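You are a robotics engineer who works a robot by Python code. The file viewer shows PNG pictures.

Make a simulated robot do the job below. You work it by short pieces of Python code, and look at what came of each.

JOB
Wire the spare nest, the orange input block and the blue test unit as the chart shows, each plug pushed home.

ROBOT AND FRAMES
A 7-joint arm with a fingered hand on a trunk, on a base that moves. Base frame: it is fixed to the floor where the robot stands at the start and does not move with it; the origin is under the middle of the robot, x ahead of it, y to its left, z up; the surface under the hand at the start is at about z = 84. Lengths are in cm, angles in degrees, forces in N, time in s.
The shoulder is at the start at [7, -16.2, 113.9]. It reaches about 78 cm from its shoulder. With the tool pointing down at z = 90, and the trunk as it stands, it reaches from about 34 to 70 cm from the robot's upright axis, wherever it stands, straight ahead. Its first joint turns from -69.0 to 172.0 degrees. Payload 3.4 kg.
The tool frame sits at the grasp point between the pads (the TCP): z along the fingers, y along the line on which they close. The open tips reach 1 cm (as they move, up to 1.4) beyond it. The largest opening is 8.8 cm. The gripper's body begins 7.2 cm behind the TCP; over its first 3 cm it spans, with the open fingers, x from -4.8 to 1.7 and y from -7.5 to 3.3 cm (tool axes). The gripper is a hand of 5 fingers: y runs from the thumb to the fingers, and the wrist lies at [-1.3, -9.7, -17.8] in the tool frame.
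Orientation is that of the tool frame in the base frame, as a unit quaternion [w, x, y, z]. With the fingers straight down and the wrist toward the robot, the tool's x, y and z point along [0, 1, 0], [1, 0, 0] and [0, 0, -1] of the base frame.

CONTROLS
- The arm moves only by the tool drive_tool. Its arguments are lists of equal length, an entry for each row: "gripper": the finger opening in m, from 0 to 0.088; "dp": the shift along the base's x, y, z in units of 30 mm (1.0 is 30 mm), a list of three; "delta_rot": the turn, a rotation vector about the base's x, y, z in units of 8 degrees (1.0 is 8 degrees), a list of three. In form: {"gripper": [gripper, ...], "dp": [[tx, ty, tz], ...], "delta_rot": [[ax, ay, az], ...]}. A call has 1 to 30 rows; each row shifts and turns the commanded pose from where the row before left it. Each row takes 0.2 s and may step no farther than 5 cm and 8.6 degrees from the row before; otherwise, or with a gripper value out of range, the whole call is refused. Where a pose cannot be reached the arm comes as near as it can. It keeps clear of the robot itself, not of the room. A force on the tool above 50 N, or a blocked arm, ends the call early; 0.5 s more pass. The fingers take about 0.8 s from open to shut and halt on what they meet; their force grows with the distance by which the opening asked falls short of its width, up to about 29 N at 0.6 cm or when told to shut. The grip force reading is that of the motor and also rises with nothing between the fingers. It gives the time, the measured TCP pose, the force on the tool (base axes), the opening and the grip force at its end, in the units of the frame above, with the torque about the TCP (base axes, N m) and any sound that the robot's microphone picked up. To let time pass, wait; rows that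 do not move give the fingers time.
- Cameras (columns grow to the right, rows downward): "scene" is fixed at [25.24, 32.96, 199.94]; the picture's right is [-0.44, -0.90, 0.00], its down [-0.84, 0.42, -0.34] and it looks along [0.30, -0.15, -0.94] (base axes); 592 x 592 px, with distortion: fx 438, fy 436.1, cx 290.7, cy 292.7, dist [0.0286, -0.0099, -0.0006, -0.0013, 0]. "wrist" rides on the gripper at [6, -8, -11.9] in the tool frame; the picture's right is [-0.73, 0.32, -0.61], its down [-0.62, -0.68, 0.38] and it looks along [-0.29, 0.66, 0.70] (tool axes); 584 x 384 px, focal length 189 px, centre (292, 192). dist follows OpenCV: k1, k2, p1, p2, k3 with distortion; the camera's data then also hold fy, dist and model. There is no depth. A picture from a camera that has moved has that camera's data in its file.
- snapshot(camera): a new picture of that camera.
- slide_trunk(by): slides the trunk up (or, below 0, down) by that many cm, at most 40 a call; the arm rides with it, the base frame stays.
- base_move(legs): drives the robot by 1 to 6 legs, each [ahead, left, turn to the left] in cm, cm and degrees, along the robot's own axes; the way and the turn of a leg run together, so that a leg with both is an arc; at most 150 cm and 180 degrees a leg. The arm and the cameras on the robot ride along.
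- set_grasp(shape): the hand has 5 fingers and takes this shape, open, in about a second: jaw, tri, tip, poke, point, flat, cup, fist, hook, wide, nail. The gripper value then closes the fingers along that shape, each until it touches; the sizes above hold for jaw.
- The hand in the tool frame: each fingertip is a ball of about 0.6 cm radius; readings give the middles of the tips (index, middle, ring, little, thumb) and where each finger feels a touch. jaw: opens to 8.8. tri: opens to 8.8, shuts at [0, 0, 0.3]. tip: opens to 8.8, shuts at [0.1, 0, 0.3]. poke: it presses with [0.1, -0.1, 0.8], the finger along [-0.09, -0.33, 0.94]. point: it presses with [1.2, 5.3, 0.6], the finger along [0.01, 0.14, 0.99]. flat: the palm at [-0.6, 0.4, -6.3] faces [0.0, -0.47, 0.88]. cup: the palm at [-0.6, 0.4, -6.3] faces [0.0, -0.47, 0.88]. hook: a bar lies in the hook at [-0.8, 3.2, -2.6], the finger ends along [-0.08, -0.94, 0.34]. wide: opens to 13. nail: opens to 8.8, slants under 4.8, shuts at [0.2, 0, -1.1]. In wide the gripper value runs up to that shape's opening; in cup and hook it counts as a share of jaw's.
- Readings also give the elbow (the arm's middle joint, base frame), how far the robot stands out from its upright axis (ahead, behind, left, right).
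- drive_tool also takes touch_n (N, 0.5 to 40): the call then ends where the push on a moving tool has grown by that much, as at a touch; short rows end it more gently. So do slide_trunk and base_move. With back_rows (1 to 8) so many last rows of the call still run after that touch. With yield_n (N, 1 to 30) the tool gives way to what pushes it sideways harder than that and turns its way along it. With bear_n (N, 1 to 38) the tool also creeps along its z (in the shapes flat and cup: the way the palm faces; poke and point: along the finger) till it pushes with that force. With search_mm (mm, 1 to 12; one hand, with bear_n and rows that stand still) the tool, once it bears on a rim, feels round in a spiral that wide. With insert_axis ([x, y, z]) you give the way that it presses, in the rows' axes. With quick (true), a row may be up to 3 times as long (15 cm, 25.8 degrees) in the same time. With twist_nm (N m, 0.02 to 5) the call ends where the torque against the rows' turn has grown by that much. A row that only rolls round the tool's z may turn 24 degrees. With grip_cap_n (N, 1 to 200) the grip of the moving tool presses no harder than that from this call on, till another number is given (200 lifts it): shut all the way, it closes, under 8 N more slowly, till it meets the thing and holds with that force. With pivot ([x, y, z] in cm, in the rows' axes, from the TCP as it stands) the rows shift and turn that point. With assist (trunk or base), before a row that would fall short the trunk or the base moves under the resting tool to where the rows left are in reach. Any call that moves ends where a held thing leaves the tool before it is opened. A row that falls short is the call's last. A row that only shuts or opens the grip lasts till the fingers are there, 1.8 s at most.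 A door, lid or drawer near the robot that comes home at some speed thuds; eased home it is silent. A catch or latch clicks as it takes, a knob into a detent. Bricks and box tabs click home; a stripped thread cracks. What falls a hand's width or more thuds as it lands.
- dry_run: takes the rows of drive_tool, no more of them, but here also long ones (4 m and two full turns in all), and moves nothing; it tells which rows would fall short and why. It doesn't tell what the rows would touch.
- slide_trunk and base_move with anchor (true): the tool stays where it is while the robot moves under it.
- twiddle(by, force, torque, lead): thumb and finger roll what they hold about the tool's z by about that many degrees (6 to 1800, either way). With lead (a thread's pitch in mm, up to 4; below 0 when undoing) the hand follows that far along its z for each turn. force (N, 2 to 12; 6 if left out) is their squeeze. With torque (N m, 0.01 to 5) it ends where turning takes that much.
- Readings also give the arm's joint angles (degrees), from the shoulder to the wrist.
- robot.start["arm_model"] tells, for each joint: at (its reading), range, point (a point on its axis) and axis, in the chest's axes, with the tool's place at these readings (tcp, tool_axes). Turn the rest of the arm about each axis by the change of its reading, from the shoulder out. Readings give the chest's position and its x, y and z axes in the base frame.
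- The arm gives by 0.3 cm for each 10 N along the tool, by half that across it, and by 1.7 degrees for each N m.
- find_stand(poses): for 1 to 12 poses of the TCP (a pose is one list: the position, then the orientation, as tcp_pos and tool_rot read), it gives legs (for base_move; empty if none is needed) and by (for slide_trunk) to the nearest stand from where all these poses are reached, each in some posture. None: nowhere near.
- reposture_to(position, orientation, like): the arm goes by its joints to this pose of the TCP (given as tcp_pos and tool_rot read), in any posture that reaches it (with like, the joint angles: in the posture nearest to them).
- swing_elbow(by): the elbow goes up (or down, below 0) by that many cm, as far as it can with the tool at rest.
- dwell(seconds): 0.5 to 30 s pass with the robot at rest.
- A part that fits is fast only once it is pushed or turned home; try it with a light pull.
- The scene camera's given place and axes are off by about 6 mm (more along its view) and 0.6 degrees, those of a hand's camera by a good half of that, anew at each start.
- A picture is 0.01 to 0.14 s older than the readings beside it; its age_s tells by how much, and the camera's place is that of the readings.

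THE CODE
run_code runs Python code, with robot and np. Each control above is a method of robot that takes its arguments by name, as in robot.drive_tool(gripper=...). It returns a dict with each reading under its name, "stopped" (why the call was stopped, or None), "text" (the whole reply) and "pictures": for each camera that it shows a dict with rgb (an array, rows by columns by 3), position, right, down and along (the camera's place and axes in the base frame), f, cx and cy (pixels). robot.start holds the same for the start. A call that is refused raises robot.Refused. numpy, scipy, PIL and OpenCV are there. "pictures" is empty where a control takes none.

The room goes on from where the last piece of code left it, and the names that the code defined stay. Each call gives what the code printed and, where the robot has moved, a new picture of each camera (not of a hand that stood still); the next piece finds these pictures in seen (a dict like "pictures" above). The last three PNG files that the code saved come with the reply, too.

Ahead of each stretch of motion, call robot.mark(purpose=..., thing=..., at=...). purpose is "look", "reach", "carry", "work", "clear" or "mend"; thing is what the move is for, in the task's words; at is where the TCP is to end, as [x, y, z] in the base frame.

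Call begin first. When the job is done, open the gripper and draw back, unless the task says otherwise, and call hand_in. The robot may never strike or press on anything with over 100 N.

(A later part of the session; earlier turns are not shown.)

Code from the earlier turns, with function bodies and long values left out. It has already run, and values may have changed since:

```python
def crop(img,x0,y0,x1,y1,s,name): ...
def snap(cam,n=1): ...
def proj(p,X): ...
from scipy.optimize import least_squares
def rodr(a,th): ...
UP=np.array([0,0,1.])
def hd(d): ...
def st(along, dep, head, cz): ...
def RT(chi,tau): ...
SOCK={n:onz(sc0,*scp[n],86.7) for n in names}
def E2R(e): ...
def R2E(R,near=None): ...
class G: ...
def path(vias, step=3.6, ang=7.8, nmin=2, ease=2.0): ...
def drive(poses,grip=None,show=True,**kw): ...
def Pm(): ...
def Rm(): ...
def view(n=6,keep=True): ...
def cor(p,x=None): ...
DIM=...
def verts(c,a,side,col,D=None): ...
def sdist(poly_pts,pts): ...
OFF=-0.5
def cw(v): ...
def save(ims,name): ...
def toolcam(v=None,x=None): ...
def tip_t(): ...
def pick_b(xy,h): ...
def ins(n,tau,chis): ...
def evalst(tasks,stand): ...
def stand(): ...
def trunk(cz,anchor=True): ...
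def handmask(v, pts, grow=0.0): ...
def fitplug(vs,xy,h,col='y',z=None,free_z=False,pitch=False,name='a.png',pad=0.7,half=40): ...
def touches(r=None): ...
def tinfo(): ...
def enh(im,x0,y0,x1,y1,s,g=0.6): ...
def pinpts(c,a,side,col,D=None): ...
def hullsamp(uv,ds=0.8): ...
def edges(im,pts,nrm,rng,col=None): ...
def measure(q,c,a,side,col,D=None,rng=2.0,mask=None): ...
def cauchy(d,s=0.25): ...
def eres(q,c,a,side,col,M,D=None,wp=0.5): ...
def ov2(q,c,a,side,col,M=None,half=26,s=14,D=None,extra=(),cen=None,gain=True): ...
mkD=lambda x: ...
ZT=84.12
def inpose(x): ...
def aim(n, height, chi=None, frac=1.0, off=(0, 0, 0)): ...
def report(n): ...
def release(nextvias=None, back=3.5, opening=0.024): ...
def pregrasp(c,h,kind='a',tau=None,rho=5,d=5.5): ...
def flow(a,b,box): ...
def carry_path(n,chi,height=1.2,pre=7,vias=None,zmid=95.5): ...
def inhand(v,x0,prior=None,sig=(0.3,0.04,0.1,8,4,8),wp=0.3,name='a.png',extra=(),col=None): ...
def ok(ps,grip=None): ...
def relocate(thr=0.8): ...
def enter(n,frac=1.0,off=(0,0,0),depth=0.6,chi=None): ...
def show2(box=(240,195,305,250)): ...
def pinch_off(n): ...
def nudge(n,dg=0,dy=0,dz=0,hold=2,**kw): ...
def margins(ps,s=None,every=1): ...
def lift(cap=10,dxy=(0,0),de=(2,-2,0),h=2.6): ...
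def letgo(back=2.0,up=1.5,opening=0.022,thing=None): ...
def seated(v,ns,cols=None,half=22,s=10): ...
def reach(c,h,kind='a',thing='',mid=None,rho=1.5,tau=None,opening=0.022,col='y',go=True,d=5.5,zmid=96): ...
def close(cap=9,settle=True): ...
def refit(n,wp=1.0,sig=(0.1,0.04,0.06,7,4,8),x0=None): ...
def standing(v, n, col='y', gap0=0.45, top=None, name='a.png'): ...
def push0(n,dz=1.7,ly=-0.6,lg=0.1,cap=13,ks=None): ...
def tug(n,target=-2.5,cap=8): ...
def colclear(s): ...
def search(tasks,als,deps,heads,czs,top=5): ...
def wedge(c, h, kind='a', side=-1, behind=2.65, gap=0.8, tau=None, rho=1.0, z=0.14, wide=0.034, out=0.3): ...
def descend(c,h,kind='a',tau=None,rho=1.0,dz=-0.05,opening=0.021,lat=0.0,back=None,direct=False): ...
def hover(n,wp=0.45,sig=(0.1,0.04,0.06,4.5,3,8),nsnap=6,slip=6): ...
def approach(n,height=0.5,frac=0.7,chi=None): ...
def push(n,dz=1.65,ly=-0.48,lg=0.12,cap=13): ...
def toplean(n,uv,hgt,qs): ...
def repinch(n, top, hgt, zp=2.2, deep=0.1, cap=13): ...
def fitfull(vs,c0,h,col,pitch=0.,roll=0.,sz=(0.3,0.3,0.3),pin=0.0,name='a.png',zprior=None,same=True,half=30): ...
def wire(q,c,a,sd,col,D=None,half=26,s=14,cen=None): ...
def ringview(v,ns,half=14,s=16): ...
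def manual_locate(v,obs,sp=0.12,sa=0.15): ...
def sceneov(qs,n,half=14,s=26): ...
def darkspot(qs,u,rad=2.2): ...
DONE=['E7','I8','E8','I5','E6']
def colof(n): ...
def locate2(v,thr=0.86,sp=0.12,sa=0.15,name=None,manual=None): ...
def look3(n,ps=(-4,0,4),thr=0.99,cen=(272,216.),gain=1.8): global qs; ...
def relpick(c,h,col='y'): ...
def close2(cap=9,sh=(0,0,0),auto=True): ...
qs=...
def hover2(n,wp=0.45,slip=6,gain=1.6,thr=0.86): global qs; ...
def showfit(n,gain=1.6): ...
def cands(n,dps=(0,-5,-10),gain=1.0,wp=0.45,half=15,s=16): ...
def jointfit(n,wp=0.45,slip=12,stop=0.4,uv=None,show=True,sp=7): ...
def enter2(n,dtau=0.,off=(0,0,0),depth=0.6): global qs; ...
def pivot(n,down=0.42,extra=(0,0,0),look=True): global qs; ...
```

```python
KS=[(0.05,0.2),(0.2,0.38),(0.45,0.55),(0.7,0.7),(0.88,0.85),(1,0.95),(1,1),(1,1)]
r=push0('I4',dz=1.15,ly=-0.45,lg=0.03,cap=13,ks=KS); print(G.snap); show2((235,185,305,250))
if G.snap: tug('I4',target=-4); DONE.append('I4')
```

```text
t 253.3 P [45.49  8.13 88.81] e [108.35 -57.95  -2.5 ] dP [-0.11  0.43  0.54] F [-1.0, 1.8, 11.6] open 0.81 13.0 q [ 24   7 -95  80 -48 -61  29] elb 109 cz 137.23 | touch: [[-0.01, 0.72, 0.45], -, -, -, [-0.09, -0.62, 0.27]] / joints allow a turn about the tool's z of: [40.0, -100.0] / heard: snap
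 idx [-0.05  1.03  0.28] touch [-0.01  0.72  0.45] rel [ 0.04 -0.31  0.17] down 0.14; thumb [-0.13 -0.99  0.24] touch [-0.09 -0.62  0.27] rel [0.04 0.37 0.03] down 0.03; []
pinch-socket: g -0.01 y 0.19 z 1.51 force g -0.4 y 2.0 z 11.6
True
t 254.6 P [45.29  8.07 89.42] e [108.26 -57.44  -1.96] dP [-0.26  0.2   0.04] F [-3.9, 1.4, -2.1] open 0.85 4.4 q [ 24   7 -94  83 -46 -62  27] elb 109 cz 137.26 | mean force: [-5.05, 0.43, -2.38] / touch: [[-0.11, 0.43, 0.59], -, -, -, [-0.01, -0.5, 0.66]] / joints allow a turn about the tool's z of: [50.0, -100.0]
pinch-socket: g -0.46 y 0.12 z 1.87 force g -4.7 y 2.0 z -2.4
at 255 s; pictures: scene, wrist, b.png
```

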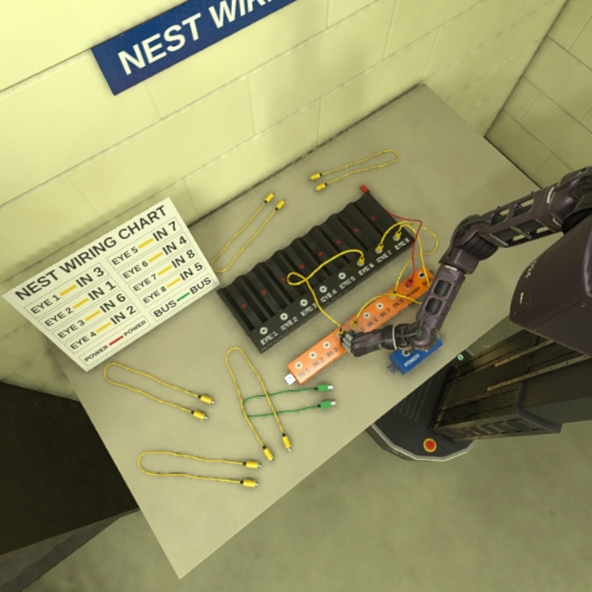

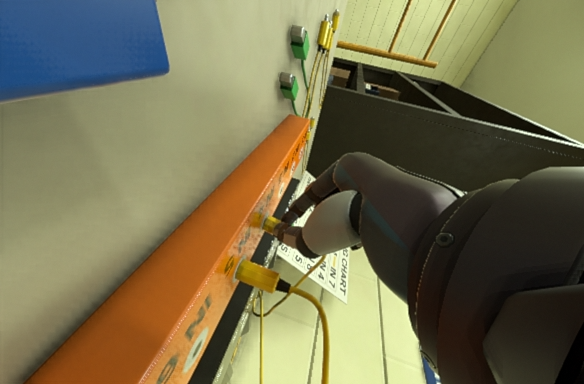

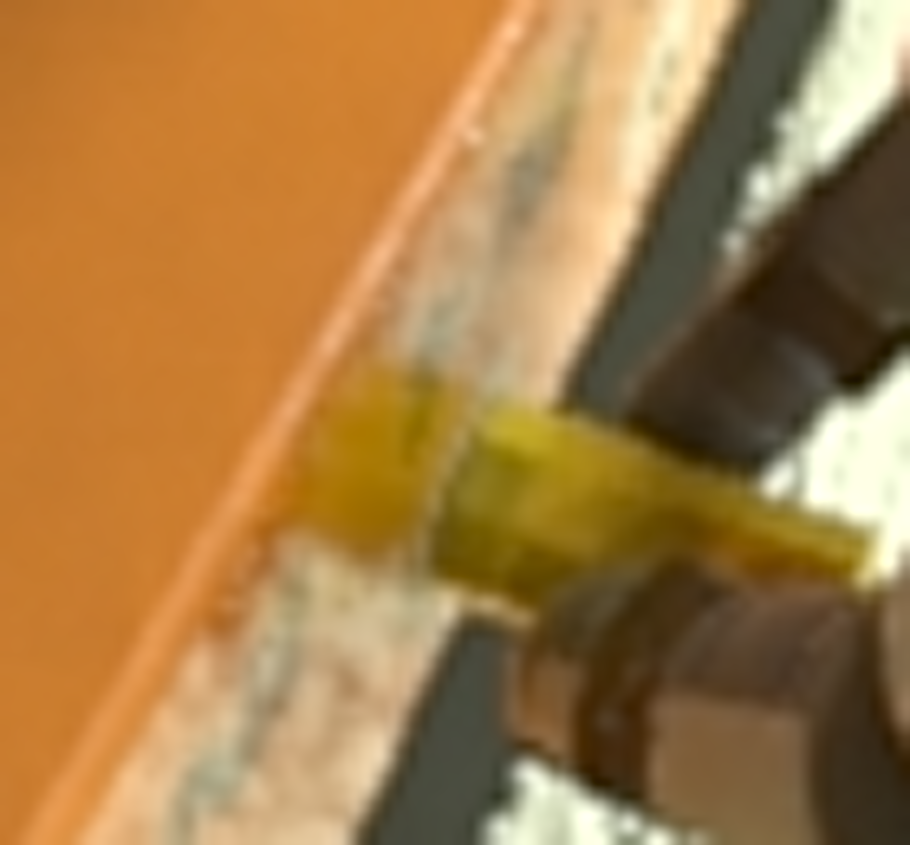

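```python
r=letgo(back=1.6,up=3.0,opening=0.022)
w=view(4,keep=False); locate2(w); save(seated(w,['I4','I5']),'a.png'); WI4=w
sc=snap('scene',10); qs=cor(sc); crop(sc['rgb'],270,150,450,360,5,'b.png')
s=stand()
t5={'L5a':[(np.array([90.5,-9.4,85.]),RT(5,41))],'L5a^':[(np.array([90.5,-13,89.2]),RT(5,41))],'L5b':[(np.array([94.6,-9.6,85.]),RT(-1,41))],'L5b^':[(np.array([94.6,-13,89.2]),RT(-1,41))],'E5':ins('E5',-57,[125]),'I7':ins('I7',-57,[110]),'I7^':[(SOCK['I7']+[0,0,9],RT(110,-52))],'rB':[(np.array([84,-21,85.2]),RT(15-90,35))]}
for s2 in [(s[0],s[1],s[2],cz) for cz in(121,124,127)]+[st(-30,4,35,124),st(-30,3,32,126),st(-28,2,28,126)]:
    print(np.round(s2,1),np.round(colclear(s2),1),{k:int(v) for k,v in evalst(t5,s2).items()})
```

```text
t 257.8 P [44.48  7.66 93.27] e [108.33 -58.12  -1.95] dP [0.21 0.24 0.03] F [0.0, 0.0, -0.2] open 2.32 0.1 q [ 24   9 -93  93 -43 -67  19] elb 109 cz 137.26 | joints allow a turn about the tool's z of: [60.0, -110.0]
located by ['E4', 'I2', 'I3', 'I6'] ['I5', 'I4'] dx [-0.06  0.04 -0.06  0.18  0.05 -0.02] true-cmd [0.08 0.13 0.06] true-read [-0.13 -0.11  0.03]
[ 22.6 -24.8  38.1 121. ] [ 5.3 14. ] {'L5a': 52, 'L5a^': 61, 'L5b': 39, 'L5b^': 51, 'E5': 18, 'I7': -10, 'I7^': -8, 'rB': 2}
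[ 22.6 -24.8  38.1 124. ] [ 5.3 14. ] {'L5a': 45, 'L5a^': 57, 'L5b': 31, 'L5b^': 45, 'E5': 23, 'I7': 4, 'I7^': -8, 'rB': 4}
[ 22.6 -24.8  38.1 127. ] [ 5.3 14. ] {'L5a': 36, 'L5a^': 51, 'L5b': 18, 'L5b^': 38, 'E5': 29, 'I7': 15, 'I7^': 0, 'rB': 6}
[ 24.8 -30.2  35.  124. ] [4.9 8.2] {'L5a': 44, 'L5a^': 58, 'L5b': 29, 'L5b^': 46, 'E5': 30, 'I7': -4, 'I7^': -12, 'rB': 2}
[ 25.8 -30.1  32.  126. ] [4.6 8. ] {'L5a': 40, 'L5a^': 55, 'L5b': 23, 'L5b^': 43, 'E5': 34, 'I7': 4, 'I7^': -6, 'rB': 4}
[ 26.4 -27.9  28.  126. ] [4.6 9.7] {'L5a': 41, 'L5a^': 56, 'L5b': 26, 'L5b^': 44, 'E5': 32, 'I7': 3, 'I7^': -6, 'rB': 3}
at 258 s; pictures: scene, wrist, a.png, b.png
```

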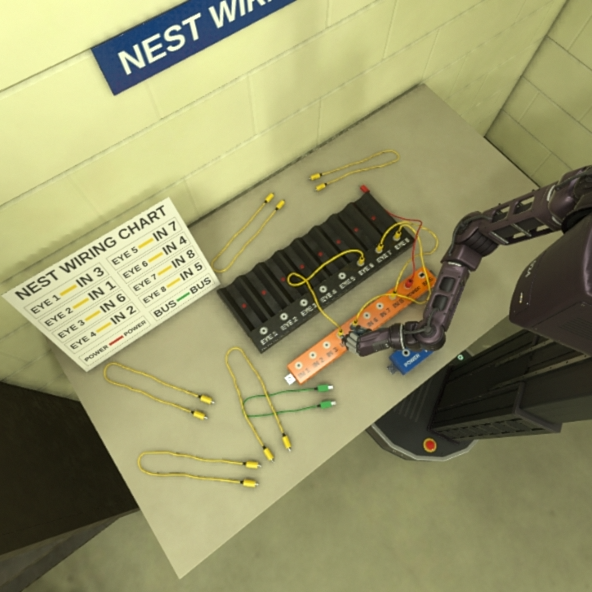

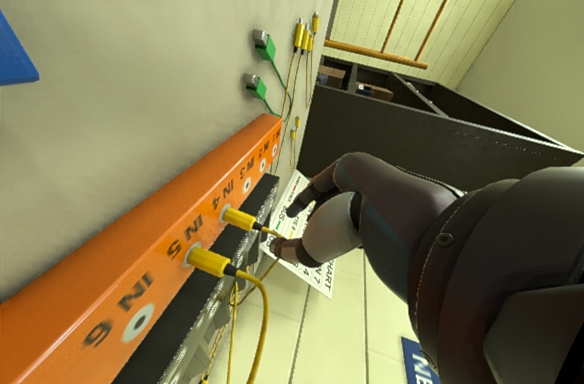

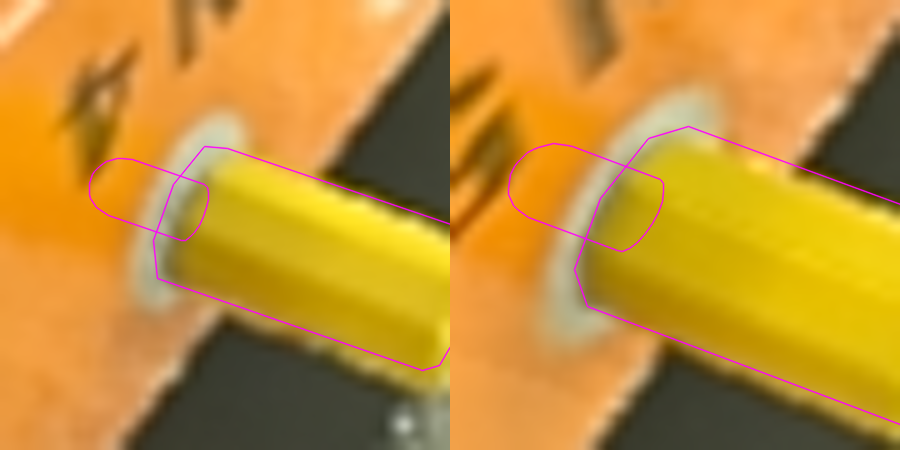

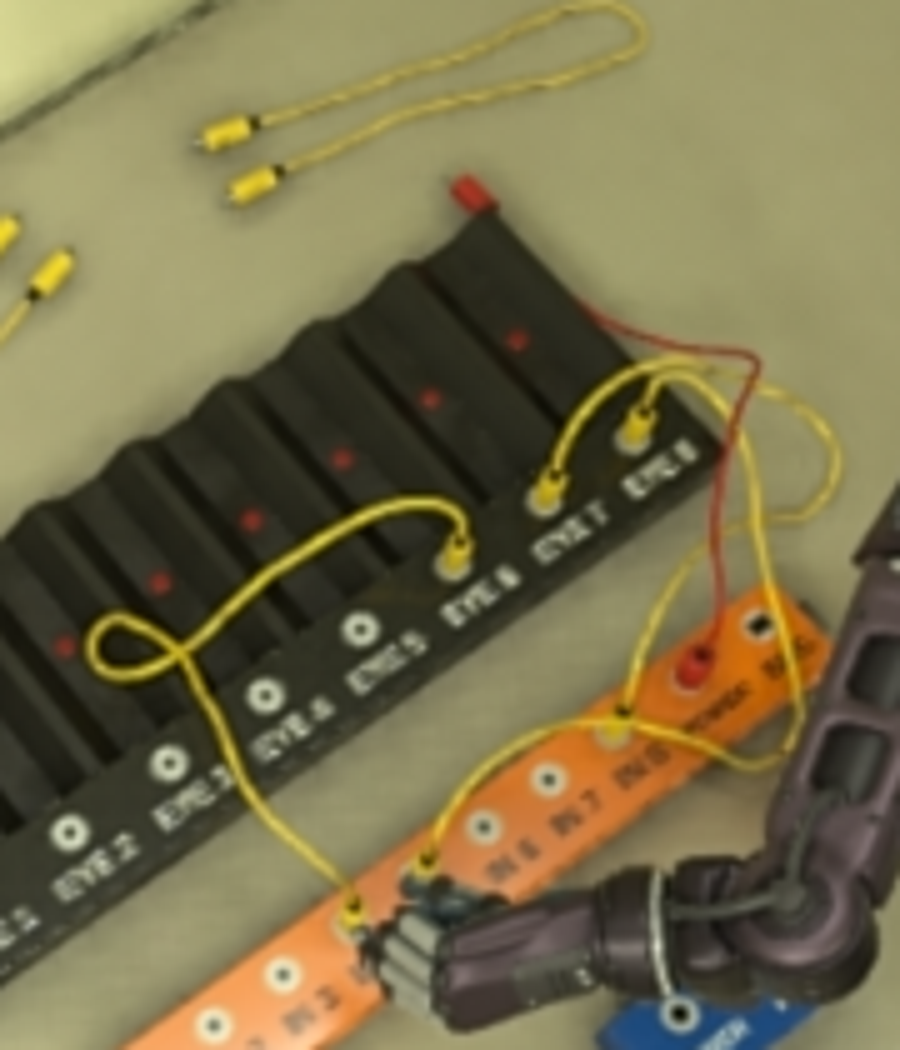

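```python
def reach2(c,h,kind='a',thing='',mid=None,rho=1.0,tau=None,opening=0.022,col='y',d=5.5,drop=0.,go=True):
    G.col=col; G.thing=thing; Pp,ep=pregrasp(c,h,kind,tau,rho,d); e0=G.e.copy(); ep[0]+=360*np.round((e0[0]-ep[0])/360) if abs(ep[0]-e0[0])>230 else 0
    Pp=Pp+[0,0,drop]; ps=path(mid(G.P,e0,Pp,ep)+[(Pp,ep)]); print(Pp,ep,margins(ps,every=2).round())
    if not ok(ps,opening) or not go: return None
    robot.mark(purpose='reach',thing=thing,at=[float(t) for t in c]); r=drive(ps,opening)
    if r['stopped']: return None
    if drop:
        P=G.P.copy(); R=G.R.copy(); e=G.e.copy(); trunk(stand()[3]-drop,anchor=False)
    return lookplug(c,h,col)
def lookplug(c,h,col):
    w=view(4); G.w=w; locate2(w); c,h=fitplug([cw(w)],c,h,col,name=None); return flatfit([cw(w)],c,h,col)
def flatfit(vs,c,h,col,name='a.png',half=28):
    # the plug lies flat on the table; only x, y, heading and roll are free
    D=DIM[col]; x=np.r_[c[:2],h,0.]
    def mk(x):
        a=hd(x[2]); sd=rodr(a,np.radians(x[3]))@hd(x[2]+90); V=verts(np.zeros(3),a,sd,col); return np.r_[x[:2],ZT-V[:,2].min()],a,sd
    for rng in(2.5,1.6,1.1):
        Ms=[measure(q,*mk(x),col,None,rng,(lambda p,q=q:handmask(q,p,0.1)) if 'tips' in q else None) for q in vs]
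        f=lambda x:np.concatenate([M[1]*cauchy(sdist(proj(q,verts(*mk(x),col))+OFF,M[0]),0.3)/0.3 for q,M in zip(vs,Ms)]+[[x[3]/3]])
        o=least_squares(f,x,x_scale=[1,1,30,30]); x=o.x
    c,a,sd=mk(x); print('flat plug',c,'h %.1f roll %.1f cost %.2f'%(x[2],x[3],o.cost/len(o.fun)))
    if name: save([ov2(q,c,a,sd,col,M,half=half,s=11,cen=proj(q,c)) for q,M in zip(vs,Ms)],name)
    return np.r_[c[:2],ZT+D['H']/2],x[2]
o=reach2(np.array([90.5,-9.4,84.76]),95,'a','first yellow plug of the EYE 5 lead',drop=10,mid=lambda P0,e0,Pp,ep:[(P0+[1.5,-0.5,7],e0+(ep-e0)*0.1),(np.array([66,-3,106.]),e0+(ep-e0)*0.5)])
if o: c,h=o
```

```text
[ 90.96 -13.43  99.1 ] [ 5. 41.  1.] [28.  8. -5.  4. 14. 23. 33. 42. 53. 59. 48.]
21 rows: would fall short: row 7, 8, 9, 10, 11 (row 7: the arm would meet the robot's body; short by 2.2 cm and 5.0 degrees; another posture of the arm reaches the last pose; with assist the robot looks for a place from which the rows are in reach)
at 258 s; pictures: scene, wrist
```

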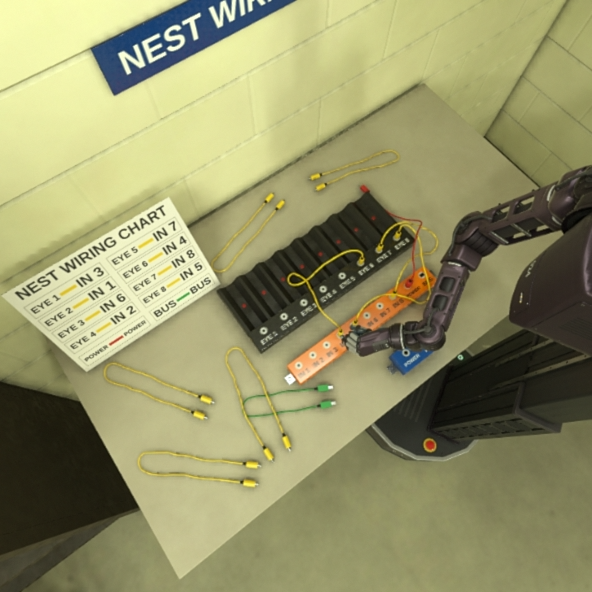

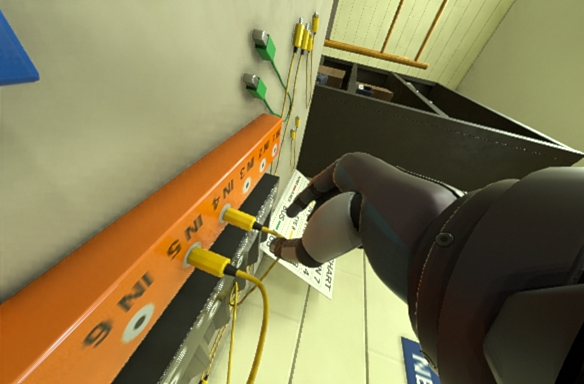

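```python
o=reach2(np.array([90.5,-9.4,84.76]),95,'a','first yellow plug of the EYE 5 lead',drop=10,mid=lambda P0,e0,Pp,ep:[(P0+[2.5,0,7],e0+(ep-e0)*0.0),(np.array([66,-1,105.]),e0+(ep-e0)*0.25)])
if o: c,h=o
```

```text
[ 90.96 -13.43  99.1 ] [ 5. 41.  1.] [29. 28. 21. 12. 15. 25. 34. 41. 46. 54. 54. 49.]
24 rows: every row is in reach
t 263.8 P [ 91.14 -13.2   99.15] e [ 5.01 40.81  0.91] dP [0.18 0.23 0.05] F [-0.4, -0.5, 0.6] open 2.32 0.1 q [ 26  32  -5  63  53 -41  27] elb 115 cz 137.35 | joints allow a turn about the tool's z of: [80.0, -10.0]
t 265.5 P [ 91.15 -13.22  89.2 ] e [ 5.01 40.81  0.91] dP [0. 0. 0.] F [-0.3, -0.1, 0.0] open 2.32 0.0 q [ 26  32  -5  63  53 -41  28] elb 105 cz 127.18 | 
None
located by [] [] dx [0. 0. 0. 0. 0. 0.] true-cmd [-0.07  0.03 -0.  ] true-read [-0.07  0.03 -0.  ]
plug [90.69 -9.31 84.76] heading 94.4 pitch -0.0 rms 0.34
flat plug [90.67 -9.33 84.81] h 94.6 roll 17.0 cost 0.32
at 266 s; pictures: scene, wrist, a.png
```

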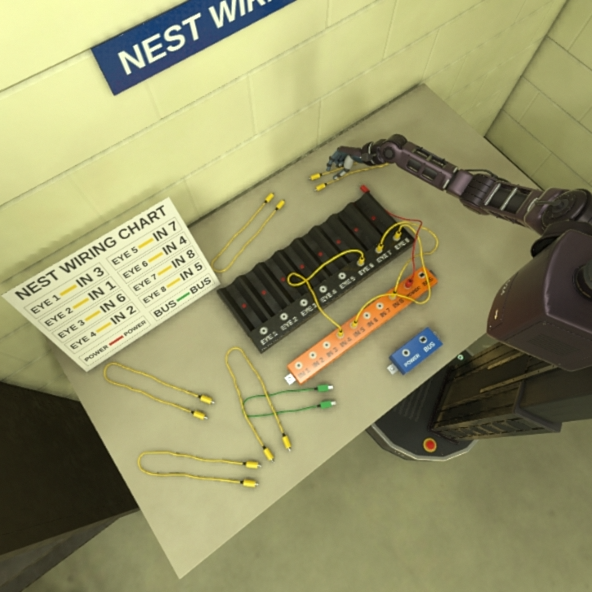

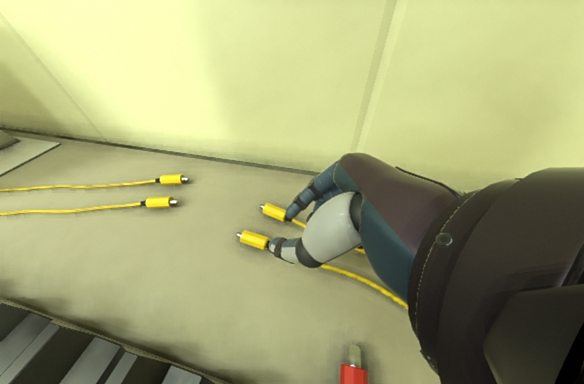

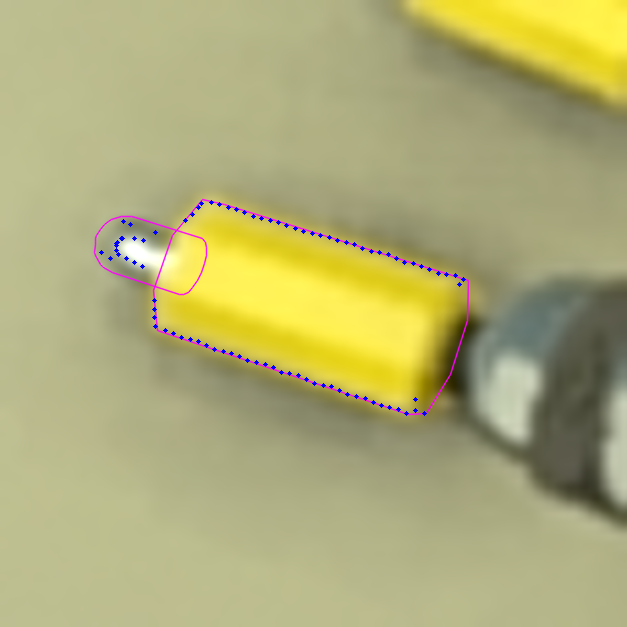

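```python
def relpick(c,h,col='y'):
    w=view(4); G.w=w; locate2(w); c2,h2=flatfit([cw(w)],c,h,col)
    f=np.array(G.r['fingertips']); mid=G.Pt+G.Rt@((f[0]+f[4])/2); rel=np.array([(c2-mid)@hd(h),(c2-mid)@hd(G.e[0]),(c2-mid)[2]]); print('mid',mid,'plug rel: along %.2f y %.2f z %.2f'%tuple(rel)); return rel
def grab(c,h,kind='a',col='y',tau=None,dz=-0.02,opening=0.021,target=None,dxy=(0,0),de=(0,-2,0),hl=2.4):
    r=descend(c,h,kind,tau=tau,rho=1.0,dz=dz,opening=opening); rel=relpick(c,h,col); t=r.get('touch') or [None]*5
    good=(not r['stopped']) and abs(rel[0]-0.25)<0.25 and abs(rel[1])<0.4 and r['wrist_force'][2]<8 and not any(t[i] is not None for i in(1,2,3)) and -0.3<rel[2]<0.25
    if not good: print('CHECK'); return False
    if not close2(sh=np.clip(rel[1],-0.15,0.15)*hd(G.e[0])*(abs(rel[1])>0.15)) and not(G.r['finger_force']>2 and -0.25<G.x[2]<0.14): print('CHECK close'); return False
    robot.mark(purpose='carry',thing=G.thing,at=(SOCK[target]+[0,0,1.5]).tolist())
    return lift(dxy=dxy,de=de,h=hl)
print(grab(c,h,target='E5',dxy=(-0.8,0)))
```

```text
target [90.74 -9.76 84.93]
t 267.7 P [90.79 -9.72 84.96] e [ 4.63 40.78  1.05] dP [-0.02  0.07  0.03] F [-0.3, 0.7, 1.1] open 2.25 0.1 q [ 30  26  -8  50  54 -34  20] elb 105 cz 127.18 | touch: [[-0.51, 1.72, 0.89], -, -, -, -] / joints allow a turn about the tool's z of: [70.0, 0.0]
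 idx [0.   1.61 0.3 ] touch [-0.51  1.72  0.89] rel [-0.51  0.11  0.59] down 0.78; thumb [ 0.01 -1.7   0.21] []
located by [] [] dx [0. 0. 0. 0. 0. 0.] true-cmd [ 0.02 -0.01  0.11] true-read [ 0.04 -0.09  0.08]
flat plug [90.74 -9.27 84.79] h 94.9 roll 6.6 cost 0.22
mid [90.77 -9.64 84.85] plug rel: along 0.37 y -0.00 z -0.09
t 269.2 P [90.77 -9.73 84.94] e [ 4.55 40.81  1.08] dP [-0.04  0.06  0.01] F [0.7, -0.4, 2.1] open 1.04 3.8 q [ 30  26  -8  50  54 -34  20] elb 105 cz 127.18 | mean force: [0.23, -0.19, 1.92] / touch: [[0.04, 0.59, 0.42], -, -, -, [0.03, -0.85, 0.41]] / joints allow a turn about the tool's z of: [70.0, 0.0]
 idx [0.14 1.03 0.25] touch [0.04 0.59 0.42] rel [-0.1  -0.44  0.17] down 0.19; thumb [ 0.09 -1.19  0.18] touch [ 0.03 -0.85  0.41] rel [-0.06  0.34  0.23] down 0.22; []
in hand [ 0.29 -0.03  0.1  40.85 -2.15 16.35] sd [0.96 0.72] cost 0.13 n 61 tip [ 2.05 -0.17  2.02]
t 270.6 P [90.01 -9.9  87.27] e [ 4.35 38.99  1.13] dP [ 0.   -0.11 -0.06] F [-0.5, 0.7, 0.0] open 1.04 4.6 q [ 27  27  -7  61  44 -39  32] elb 104 cz 127.18 | touch: [[-0.07, 0.59, 0.37], -, -, -, [0.02, -0.68, 0.27]] / joints allow a turn about the tool's z of: [80.0, -10.0]
 idx [0.14 1.03 0.25] touch [-0.07  0.59  0.37] rel [-0.21 -0.44  0.12] down 0.22; thumb [ 0.07 -1.16  0.2 ] touch [ 0.02 -0.68  0.27] rel [-0.05  0.48  0.07] down 0.10; []
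in hand [ 0.27 -0.03  0.18 42.15 -0.45 19.11] sd [1.77 1.21] cost 0.15 n 61 tip [ 1.93 -0.08  2.12]
True
at 271 s; pictures: scene, wrist, a.png
```

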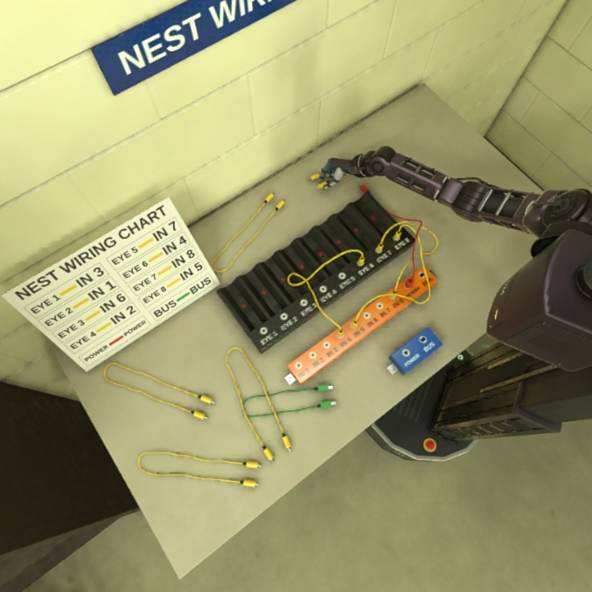

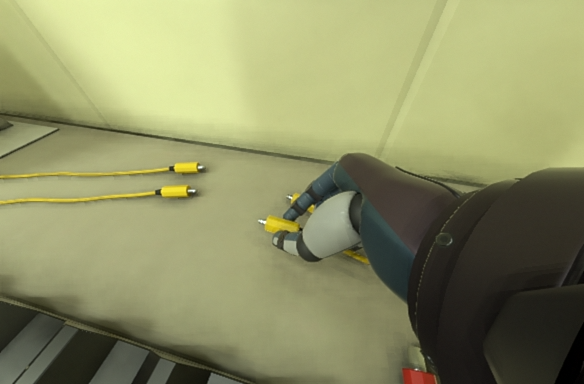

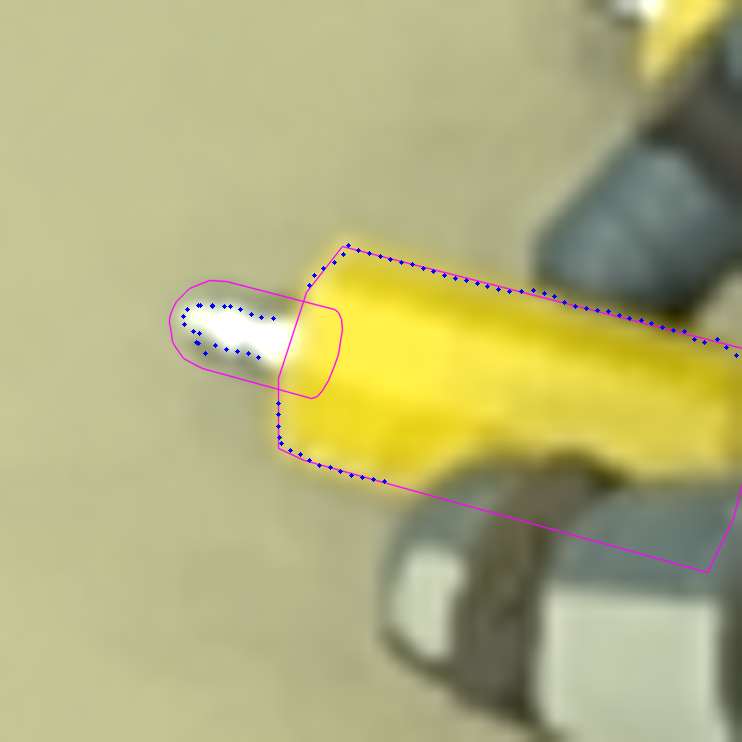

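```python
G.x0[2]=0.08; G.x0[5]=10
def hover3(n,slip=12,stop=0.3,uv=None):
    global qs
    w=view(6); G.w=w; locate2(w); qs=cor(snap('scene',6)); G.bias=G.Pt-Pm(); pr=G.x0.copy(); sg=-1 if pr[3]<90 else 1; pr[3]+=sg*slip; best=None; sig=(0.1,0.04,0.06,6,4,8)
    for dp,dy in((0,0),(sg*7,0),(-sg*6,2),(0,5),(0,-5)):
        x0=pr.copy(); x0[3]+=dp; x0[4]+=dy
        o=inhand(w,x0,prior=pr,sig=sig,wp=0.45,name=None)
        if best is None or G.cost<best[0]: best=(G.cost,o)
    G.x,G.c,G.a,G.side,im=best[1]; return jointfit(n,slip=slip,stop=stop,uv=uv)
def held(): return G.r['finger_force']>2 and (G.r.get('touch') or [None])[0] is not None and G.r['fingertips'][0][1]-G.r['fingertips'][4][1]>1.9
ps=carry_path('E5',125,height=1.1,pre=9,vias=lambda P0,e0,Ph,ei:[(np.array([85,-8,97.]),e0+(ei-e0)*0.22),(np.array([72,-2,103.]),e0+(ei-e0)*0.65),(np.array([61,0,100.5]),e0+(ei-e0)*0.95)])
print(ps[-1][0],R2E(ps[-1][1]),margins(ps,every=2).round())
if ok(ps,0.0):
    r=drive(ps,0.0); tinfo()
    if held(): hover3('E5')
```

```text
[60.28 -0.39 91.38] [125.   -56.85  -0.45] [49. 57. 50. 43. 39. 35. 32. 26. 19. 13. 15. 24.]
24 rows: every row is in reach
t 276.6 P [60.42 -0.37 91.36] e [125.01 -56.54  -0.75] dP [ 0.14  0.02 -0.02] F [-0.5, 0.2, 0.1] open 1.17 3.8 q [ 31  46 -76 118 -14 -35  -4] elb 108 cz 127.23 | touch: [[0.03, 0.73, 0.42], -, -, -, [0.0, -0.75, 0.33]] / joints allow a turn about the tool's z of: [60.0, -150.0]
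 idx [0.14 1.03 0.25] touch [0.03 0.73 0.42] rel [-0.11 -0.3   0.17] down 0.01; thumb [ 0.07 -1.16  0.2 ] touch [ 0.   -0.75  0.33] rel [-0.07  0.41  0.13] down 0.01; []
located by ['E5', 'I6'] ['I5', 'E6', 'I4'] dx [ 0.06  0.06 -0.02  0.04  0.05  0.03] true-cmd [-0.1  -0.04 -0.12] true-read [-0.24 -0.06 -0.09]
in hand [ 0.24 -0.05  0.09 29.03 -2.36 -3.11] sd [1.73 1.15] cost 0.35 n 64 tip [ 2.32 -0.19  1.56]
in hand [ 0.24 -0.05  0.1  28.88 -2.48 -3.09] sd [1.73 1.16] cost 0.35 n 64 tip [ 2.33 -0.19  1.56]
in hand [ 0.24 -0.06  0.09 29.03 -2.36 -3.13] sd [1.73 1.16] cost 0.35 n 64 tip [ 2.32 -0.19  1.56]
in hand [ 0.24 -0.05  0.1  29.01 -2.36 -3.12] sd [1.73 1.15] cost 0.35 n 64 tip [ 2.32 -0.19  1.56]
in hand [ 0.24 -0.06  0.09 28.95 -2.4  -3.14] sd [1.73 1.16] cost 0.35 n 64 tip [ 2.33 -0.19  1.56]
joint [ 0.24 -0.05  0.09 29.71 -2.21  0.47] spot [344.31 269.31] res [0.05 0.06] sd 2.0651943879048362
top seen-model px [0.05 0.06]
tip-socket [-0.31 -0.17  1.05] lean [-2.4  -3.37] camera z 92.8
at 277 s; pictures: scene, wrist, a.png
```

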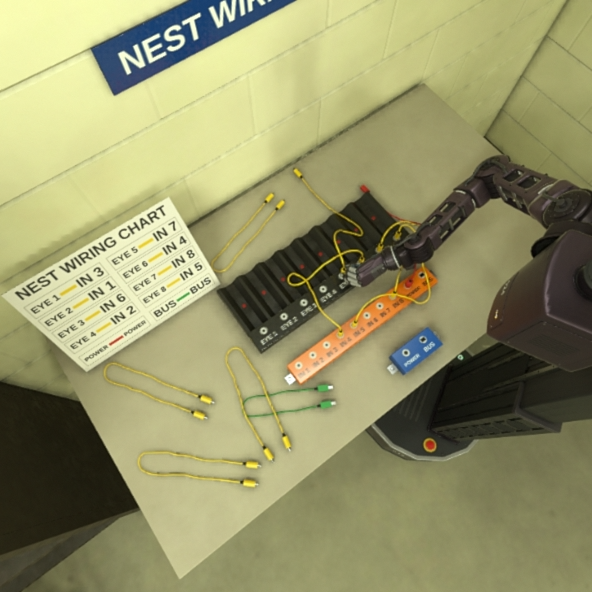

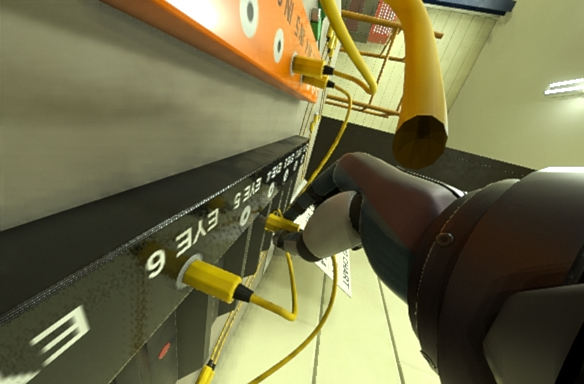

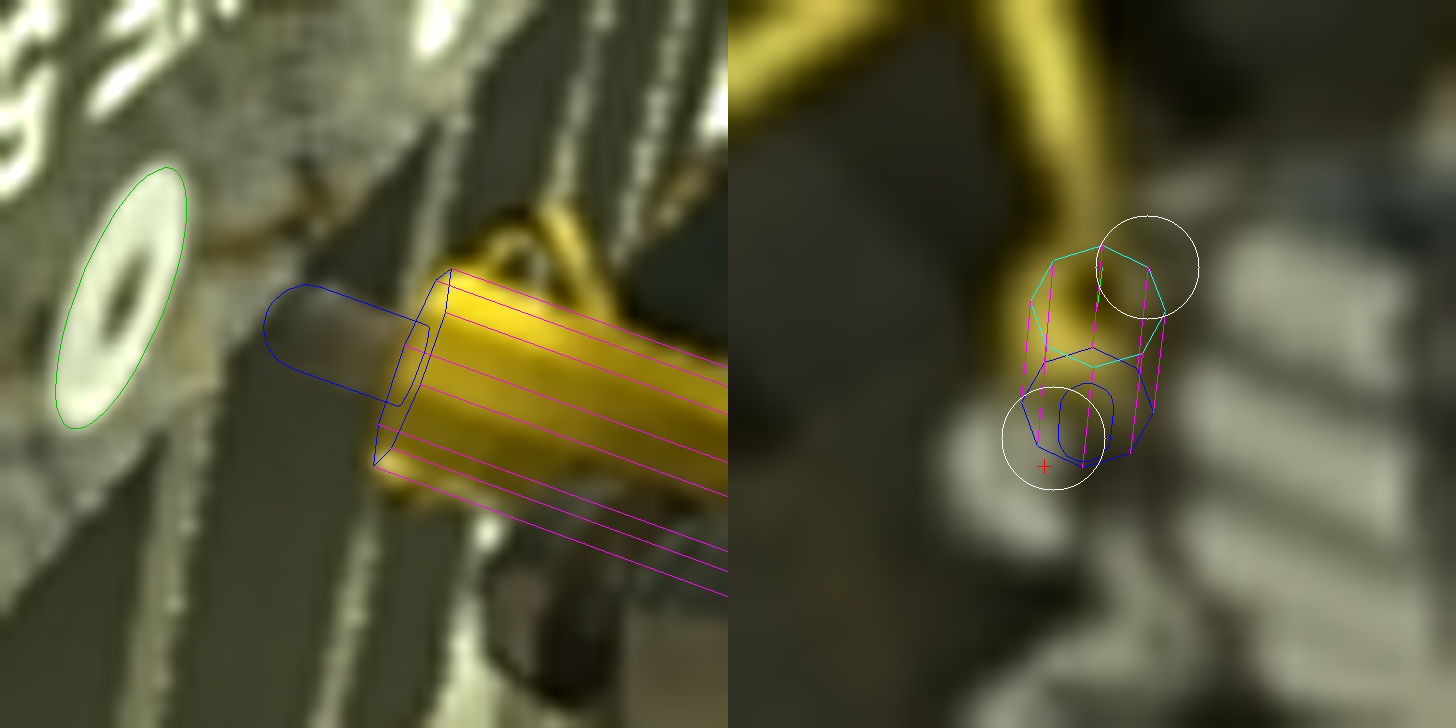

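```python
r=enter2('E5',dtau=-1.0); d=G.Pt+G.Rt@tip_t()-SOCK['E5']
if d[2]<-0.18 and np.linalg.norm(d[:2])<0.25: r=pivot('E5')
```

```text
t 279.3 P [60.49 -0.22 89.86] e [124.91 -58.02  -0.34] dP [0. 0. 0.] F [0.6, -0.4, 0.6] open 1.08 5.3 q [ 29  45 -75 115 -18 -33  -3] elb 107 cz 127.23 | touch: [[0.02, 0.72, 0.49], -, -, -, [-0.04, -0.68, 0.23]] / joints allow a turn about the tool's z of: [60.0, -150.0] / stopped in row 10: the force on the tool changed by as much as was asked; the commanded pose now lies on the row's line, as far along as the tool got
STOPPED: stopped in row 10: the force on the tool changed by as much as was asked; the commanded pose now lies on the row's line, as far along as the tool got
 idx [0.14 1.03 0.25] touch [0.02 0.72 0.49] rel [-0.12 -0.31  0.24] down 0.03; thumb [-0.03 -1.15  0.17] touch [-0.04 -0.68  0.23] rel [-0.01  0.47  0.06] down 0.02; []
tip at [-0.16  0.   -0.45]
pinch-socket: g -0.10 y 0.23 z 2.19 force g 0.3 y -0.7 z 0.6
located by ['I6'] ['I5', 'E6'] dx [ 0.04  0.01  0.11  0.    0.03 -0.01] true-cmd [-0.03 -0.09  0.12] true-read [-0.03 -0.09  0.12]
joint [ 0.26 -0.04  0.1  26.35 -3.   -3.1 ] spot [342.31 270.69] res [-0.22  0.26] sd 2.3385247865089194
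top seen-model px [-0.23  0.26]
tip-socket [-0.05 -0.12 -0.2 ] lean [-3.18 -5.36] camera z 91.2
axis at pinch [0.1  0.13 2.4 ]
t 280.5 P [60.28 -0.43 89.82] e [124.99 -58.1   -0.42] dP [-0.11 -0.08  0.38] F [-0.6, 0.3, 4.7] open 0.99 10.0 q [ 28  44 -74 115 -18 -32  -3] elb 107 cz 127.24 | touch: [[0.01, 0.79, 0.42], -, -, -, [0.01, -0.62, 0.24]] / joints allow a turn about the tool's z of: [50.0, -150.0]
 idx [0.22 0.97 0.33] touch [0.01 0.79 0.42] rel [-0.21 -0.18  0.09] down -0.13; thumb [ 0.06 -1.04  0.13] touch [ 0.01 -0.62  0.24] rel [-0.05  0.42  0.11] down 0.01; []
located by ['I6'] ['I5', 'E6'] dx [ 0.07 -0.02  0.01  0.03  0.04  0.  ] true-cmd [-0.08 -0.03  0.35] true-read [ 0.04  0.05 -0.03]
pinch-socket: g -0.13 y 0.14 z 2.13 force g -0.3 y 0.6 z 4.7
joint [ 0.14 -0.03  0.1  30.25 -3.56 -4.94] spot [343.06 271.69] res [-0.19  0.36] sd 2.3315534721365485
top seen-model px [-0.2   0.36]
tip-socket [-0.08 -0.07 -0.36] lean [ 0.31 -3.39] camera z 90.9
at 281 s; pictures: scene, wrist, a.png
```

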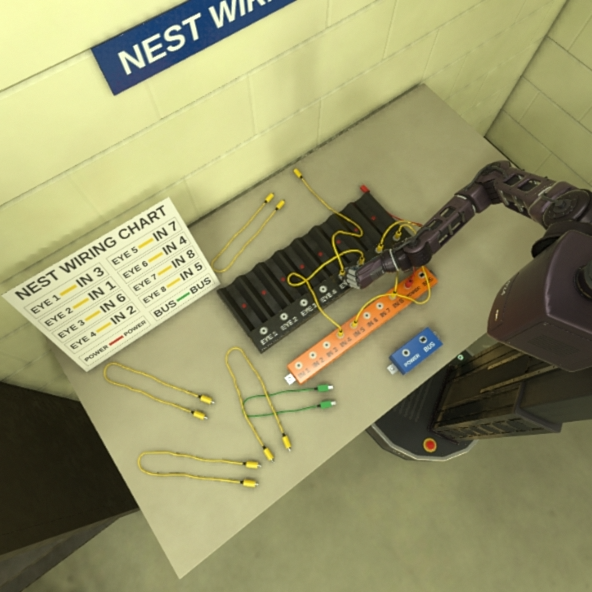

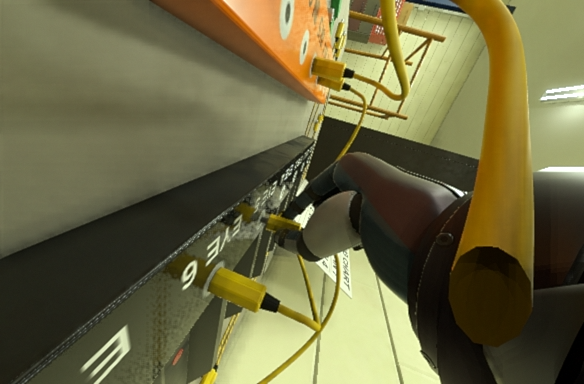

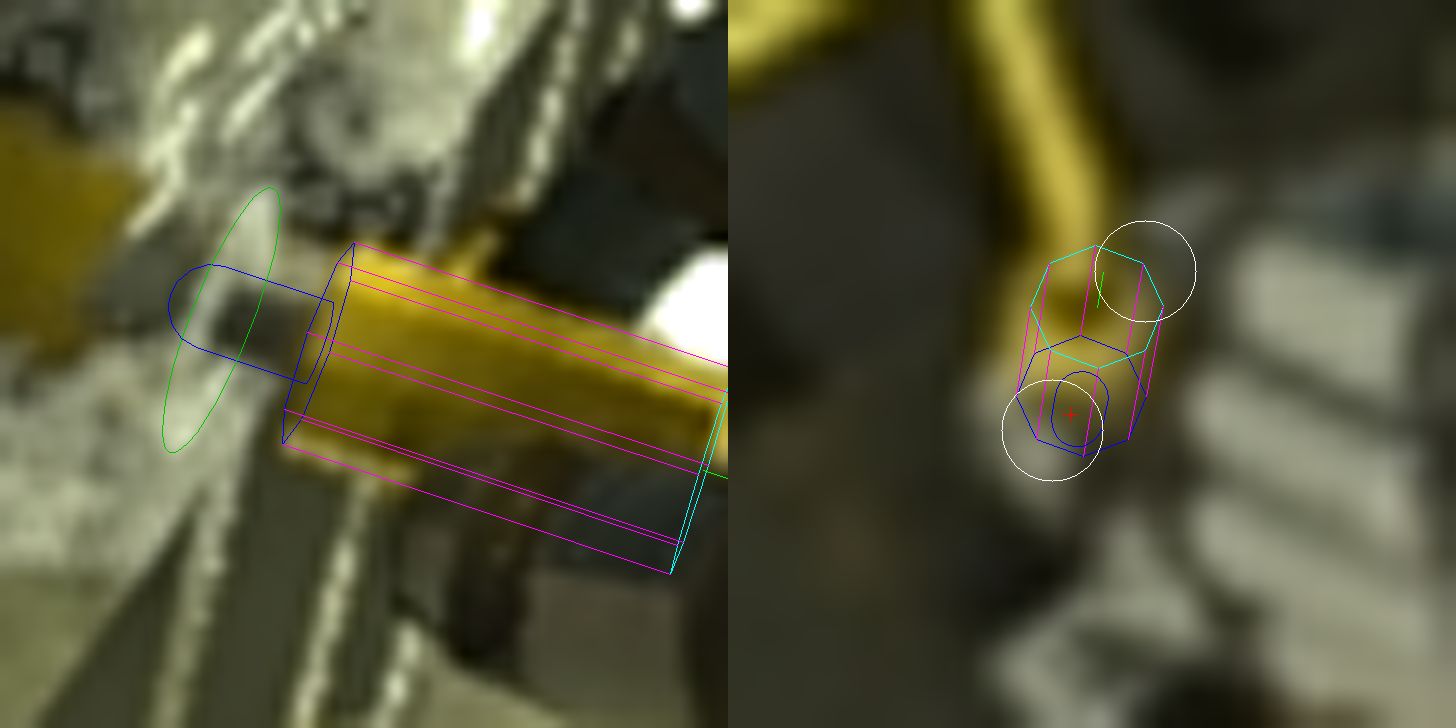

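```python
r=push0('E5',dz=1.25,ly=-0.55,lg=-0.02,cap=13,ks=KS); print(G.snap); show2((235,185,305,250))
if G.snap: tug('E5',target=-4); DONE.append('E5')
```

```text
t 282.7 P [60.03 -0.81 88.46] e [125.47 -57.71  -0.69] dP [-0.66 -0.    0.27] F [-9.4, -1.5, 1.1] open 0.84 5.3 q [ 26  44 -73 113 -21 -30  -2] elb 106 cz 127.27 | touch: [[0.02, 0.63, 0.64], -, -, -, [-0.13, -0.17, 0.56]] / joints allow a turn about the tool's z of: [60.0, -140.0]
 idx [0.2  0.76 0.33] touch [0.02 0.63 0.64] rel [-0.18 -0.13  0.31] down 0.02; thumb [-0.07 -0.48 -0.01] touch [-0.13 -0.17  0.56] rel [-0.06  0.31  0.57] down 0.25; []
pinch-socket: g -0.57 y 0.16 z 0.87 force g -8.5 y 4.2 z 1.1
False
at 283 s; pictures: scene, wrist, b.png
```

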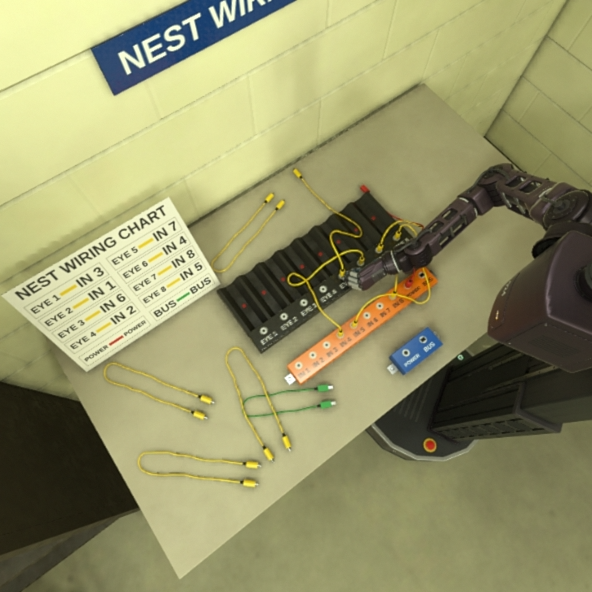

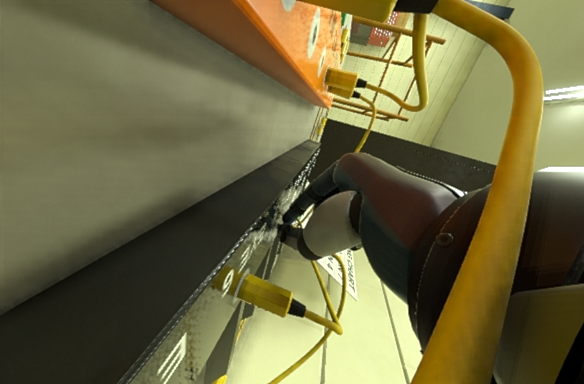

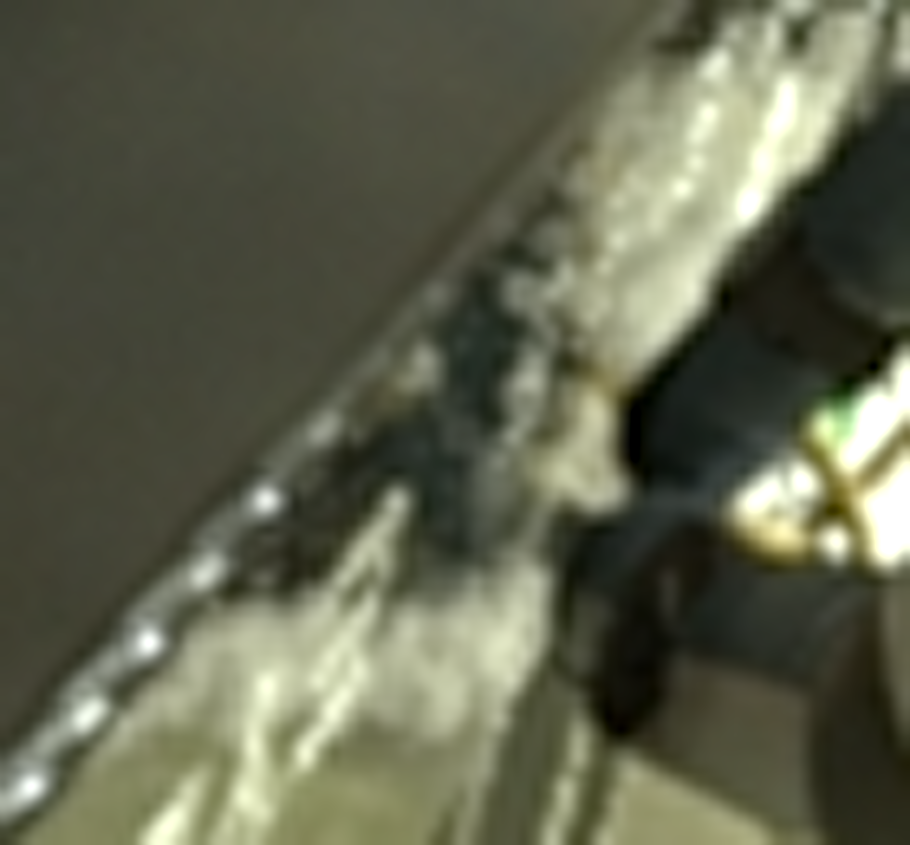

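```python
robot.mark(purpose='mend',thing=G.thing,at=(SOCK['E5']+[0,0,2.3]).tolist())
g=hd(G.e[0]-90); y=hd(G.e[0]); P1=G.P.copy(); Pa=Pm()-0.15*g+[0,0,0.0]+0.05*y
r=drive([((P1+Pa)/2,G.R),(Pa,G.R),(Pa+[0,0,0.3],G.R),(Pa+[0,0,0.9],G.R),(Pa+[0,0,1.3],G.R),(Pa+[0,0,1.3],G.R)],[0,0.012,0.02,0.02,0.02,0.02]); tinfo()
w=view(6,keep=False); G.w=w; locate2(w); qs=cor(snap('scene',6)); G.bias=G.Pt-Pm(); pinch_off('E5'); G.w2=w; show2((235,185,305,250))
u=proj(qs,SOCK['E5']+[0,0,3.5]); crop(qs['rgb'],int(u[0])-15,int(u[1])-15,int(u[0])+15,int(u[1])+15,24,'a.png'); print(u,darkspot(qs,u,3))
```

```text
t 284.5 P [60.03 -0.8  89.93] e [125.02 -57.91  -0.32] dP [0.15 0.05 0.17] F [-0.6, -0.8, -0.2] open 1.96 0.0 q [ 27  45 -74 116 -19 -33  -3] elb 107 cz 127.34 | joints allow a turn about the tool's z of: [50.0, -150.0]
 idx [0.05 1.62 0.33] thumb [ 0.02 -1.69  0.32] []
located by ['I6'] ['I5', 'E6'] dx [ 0.05  0.04 -0.05  0.02  0.04 -0.  ] true-cmd [ 0.02 -0.03  0.21] true-read [-0.13 -0.08  0.04]
pinch-socket: g -0.63 y -0.03 z 2.35 force g -1.0 y -0.3 z -0.2
[343.56 271.  ] [343.06 270.56]
at 285 s; pictures: scene, wrist, b.png, a.png
```

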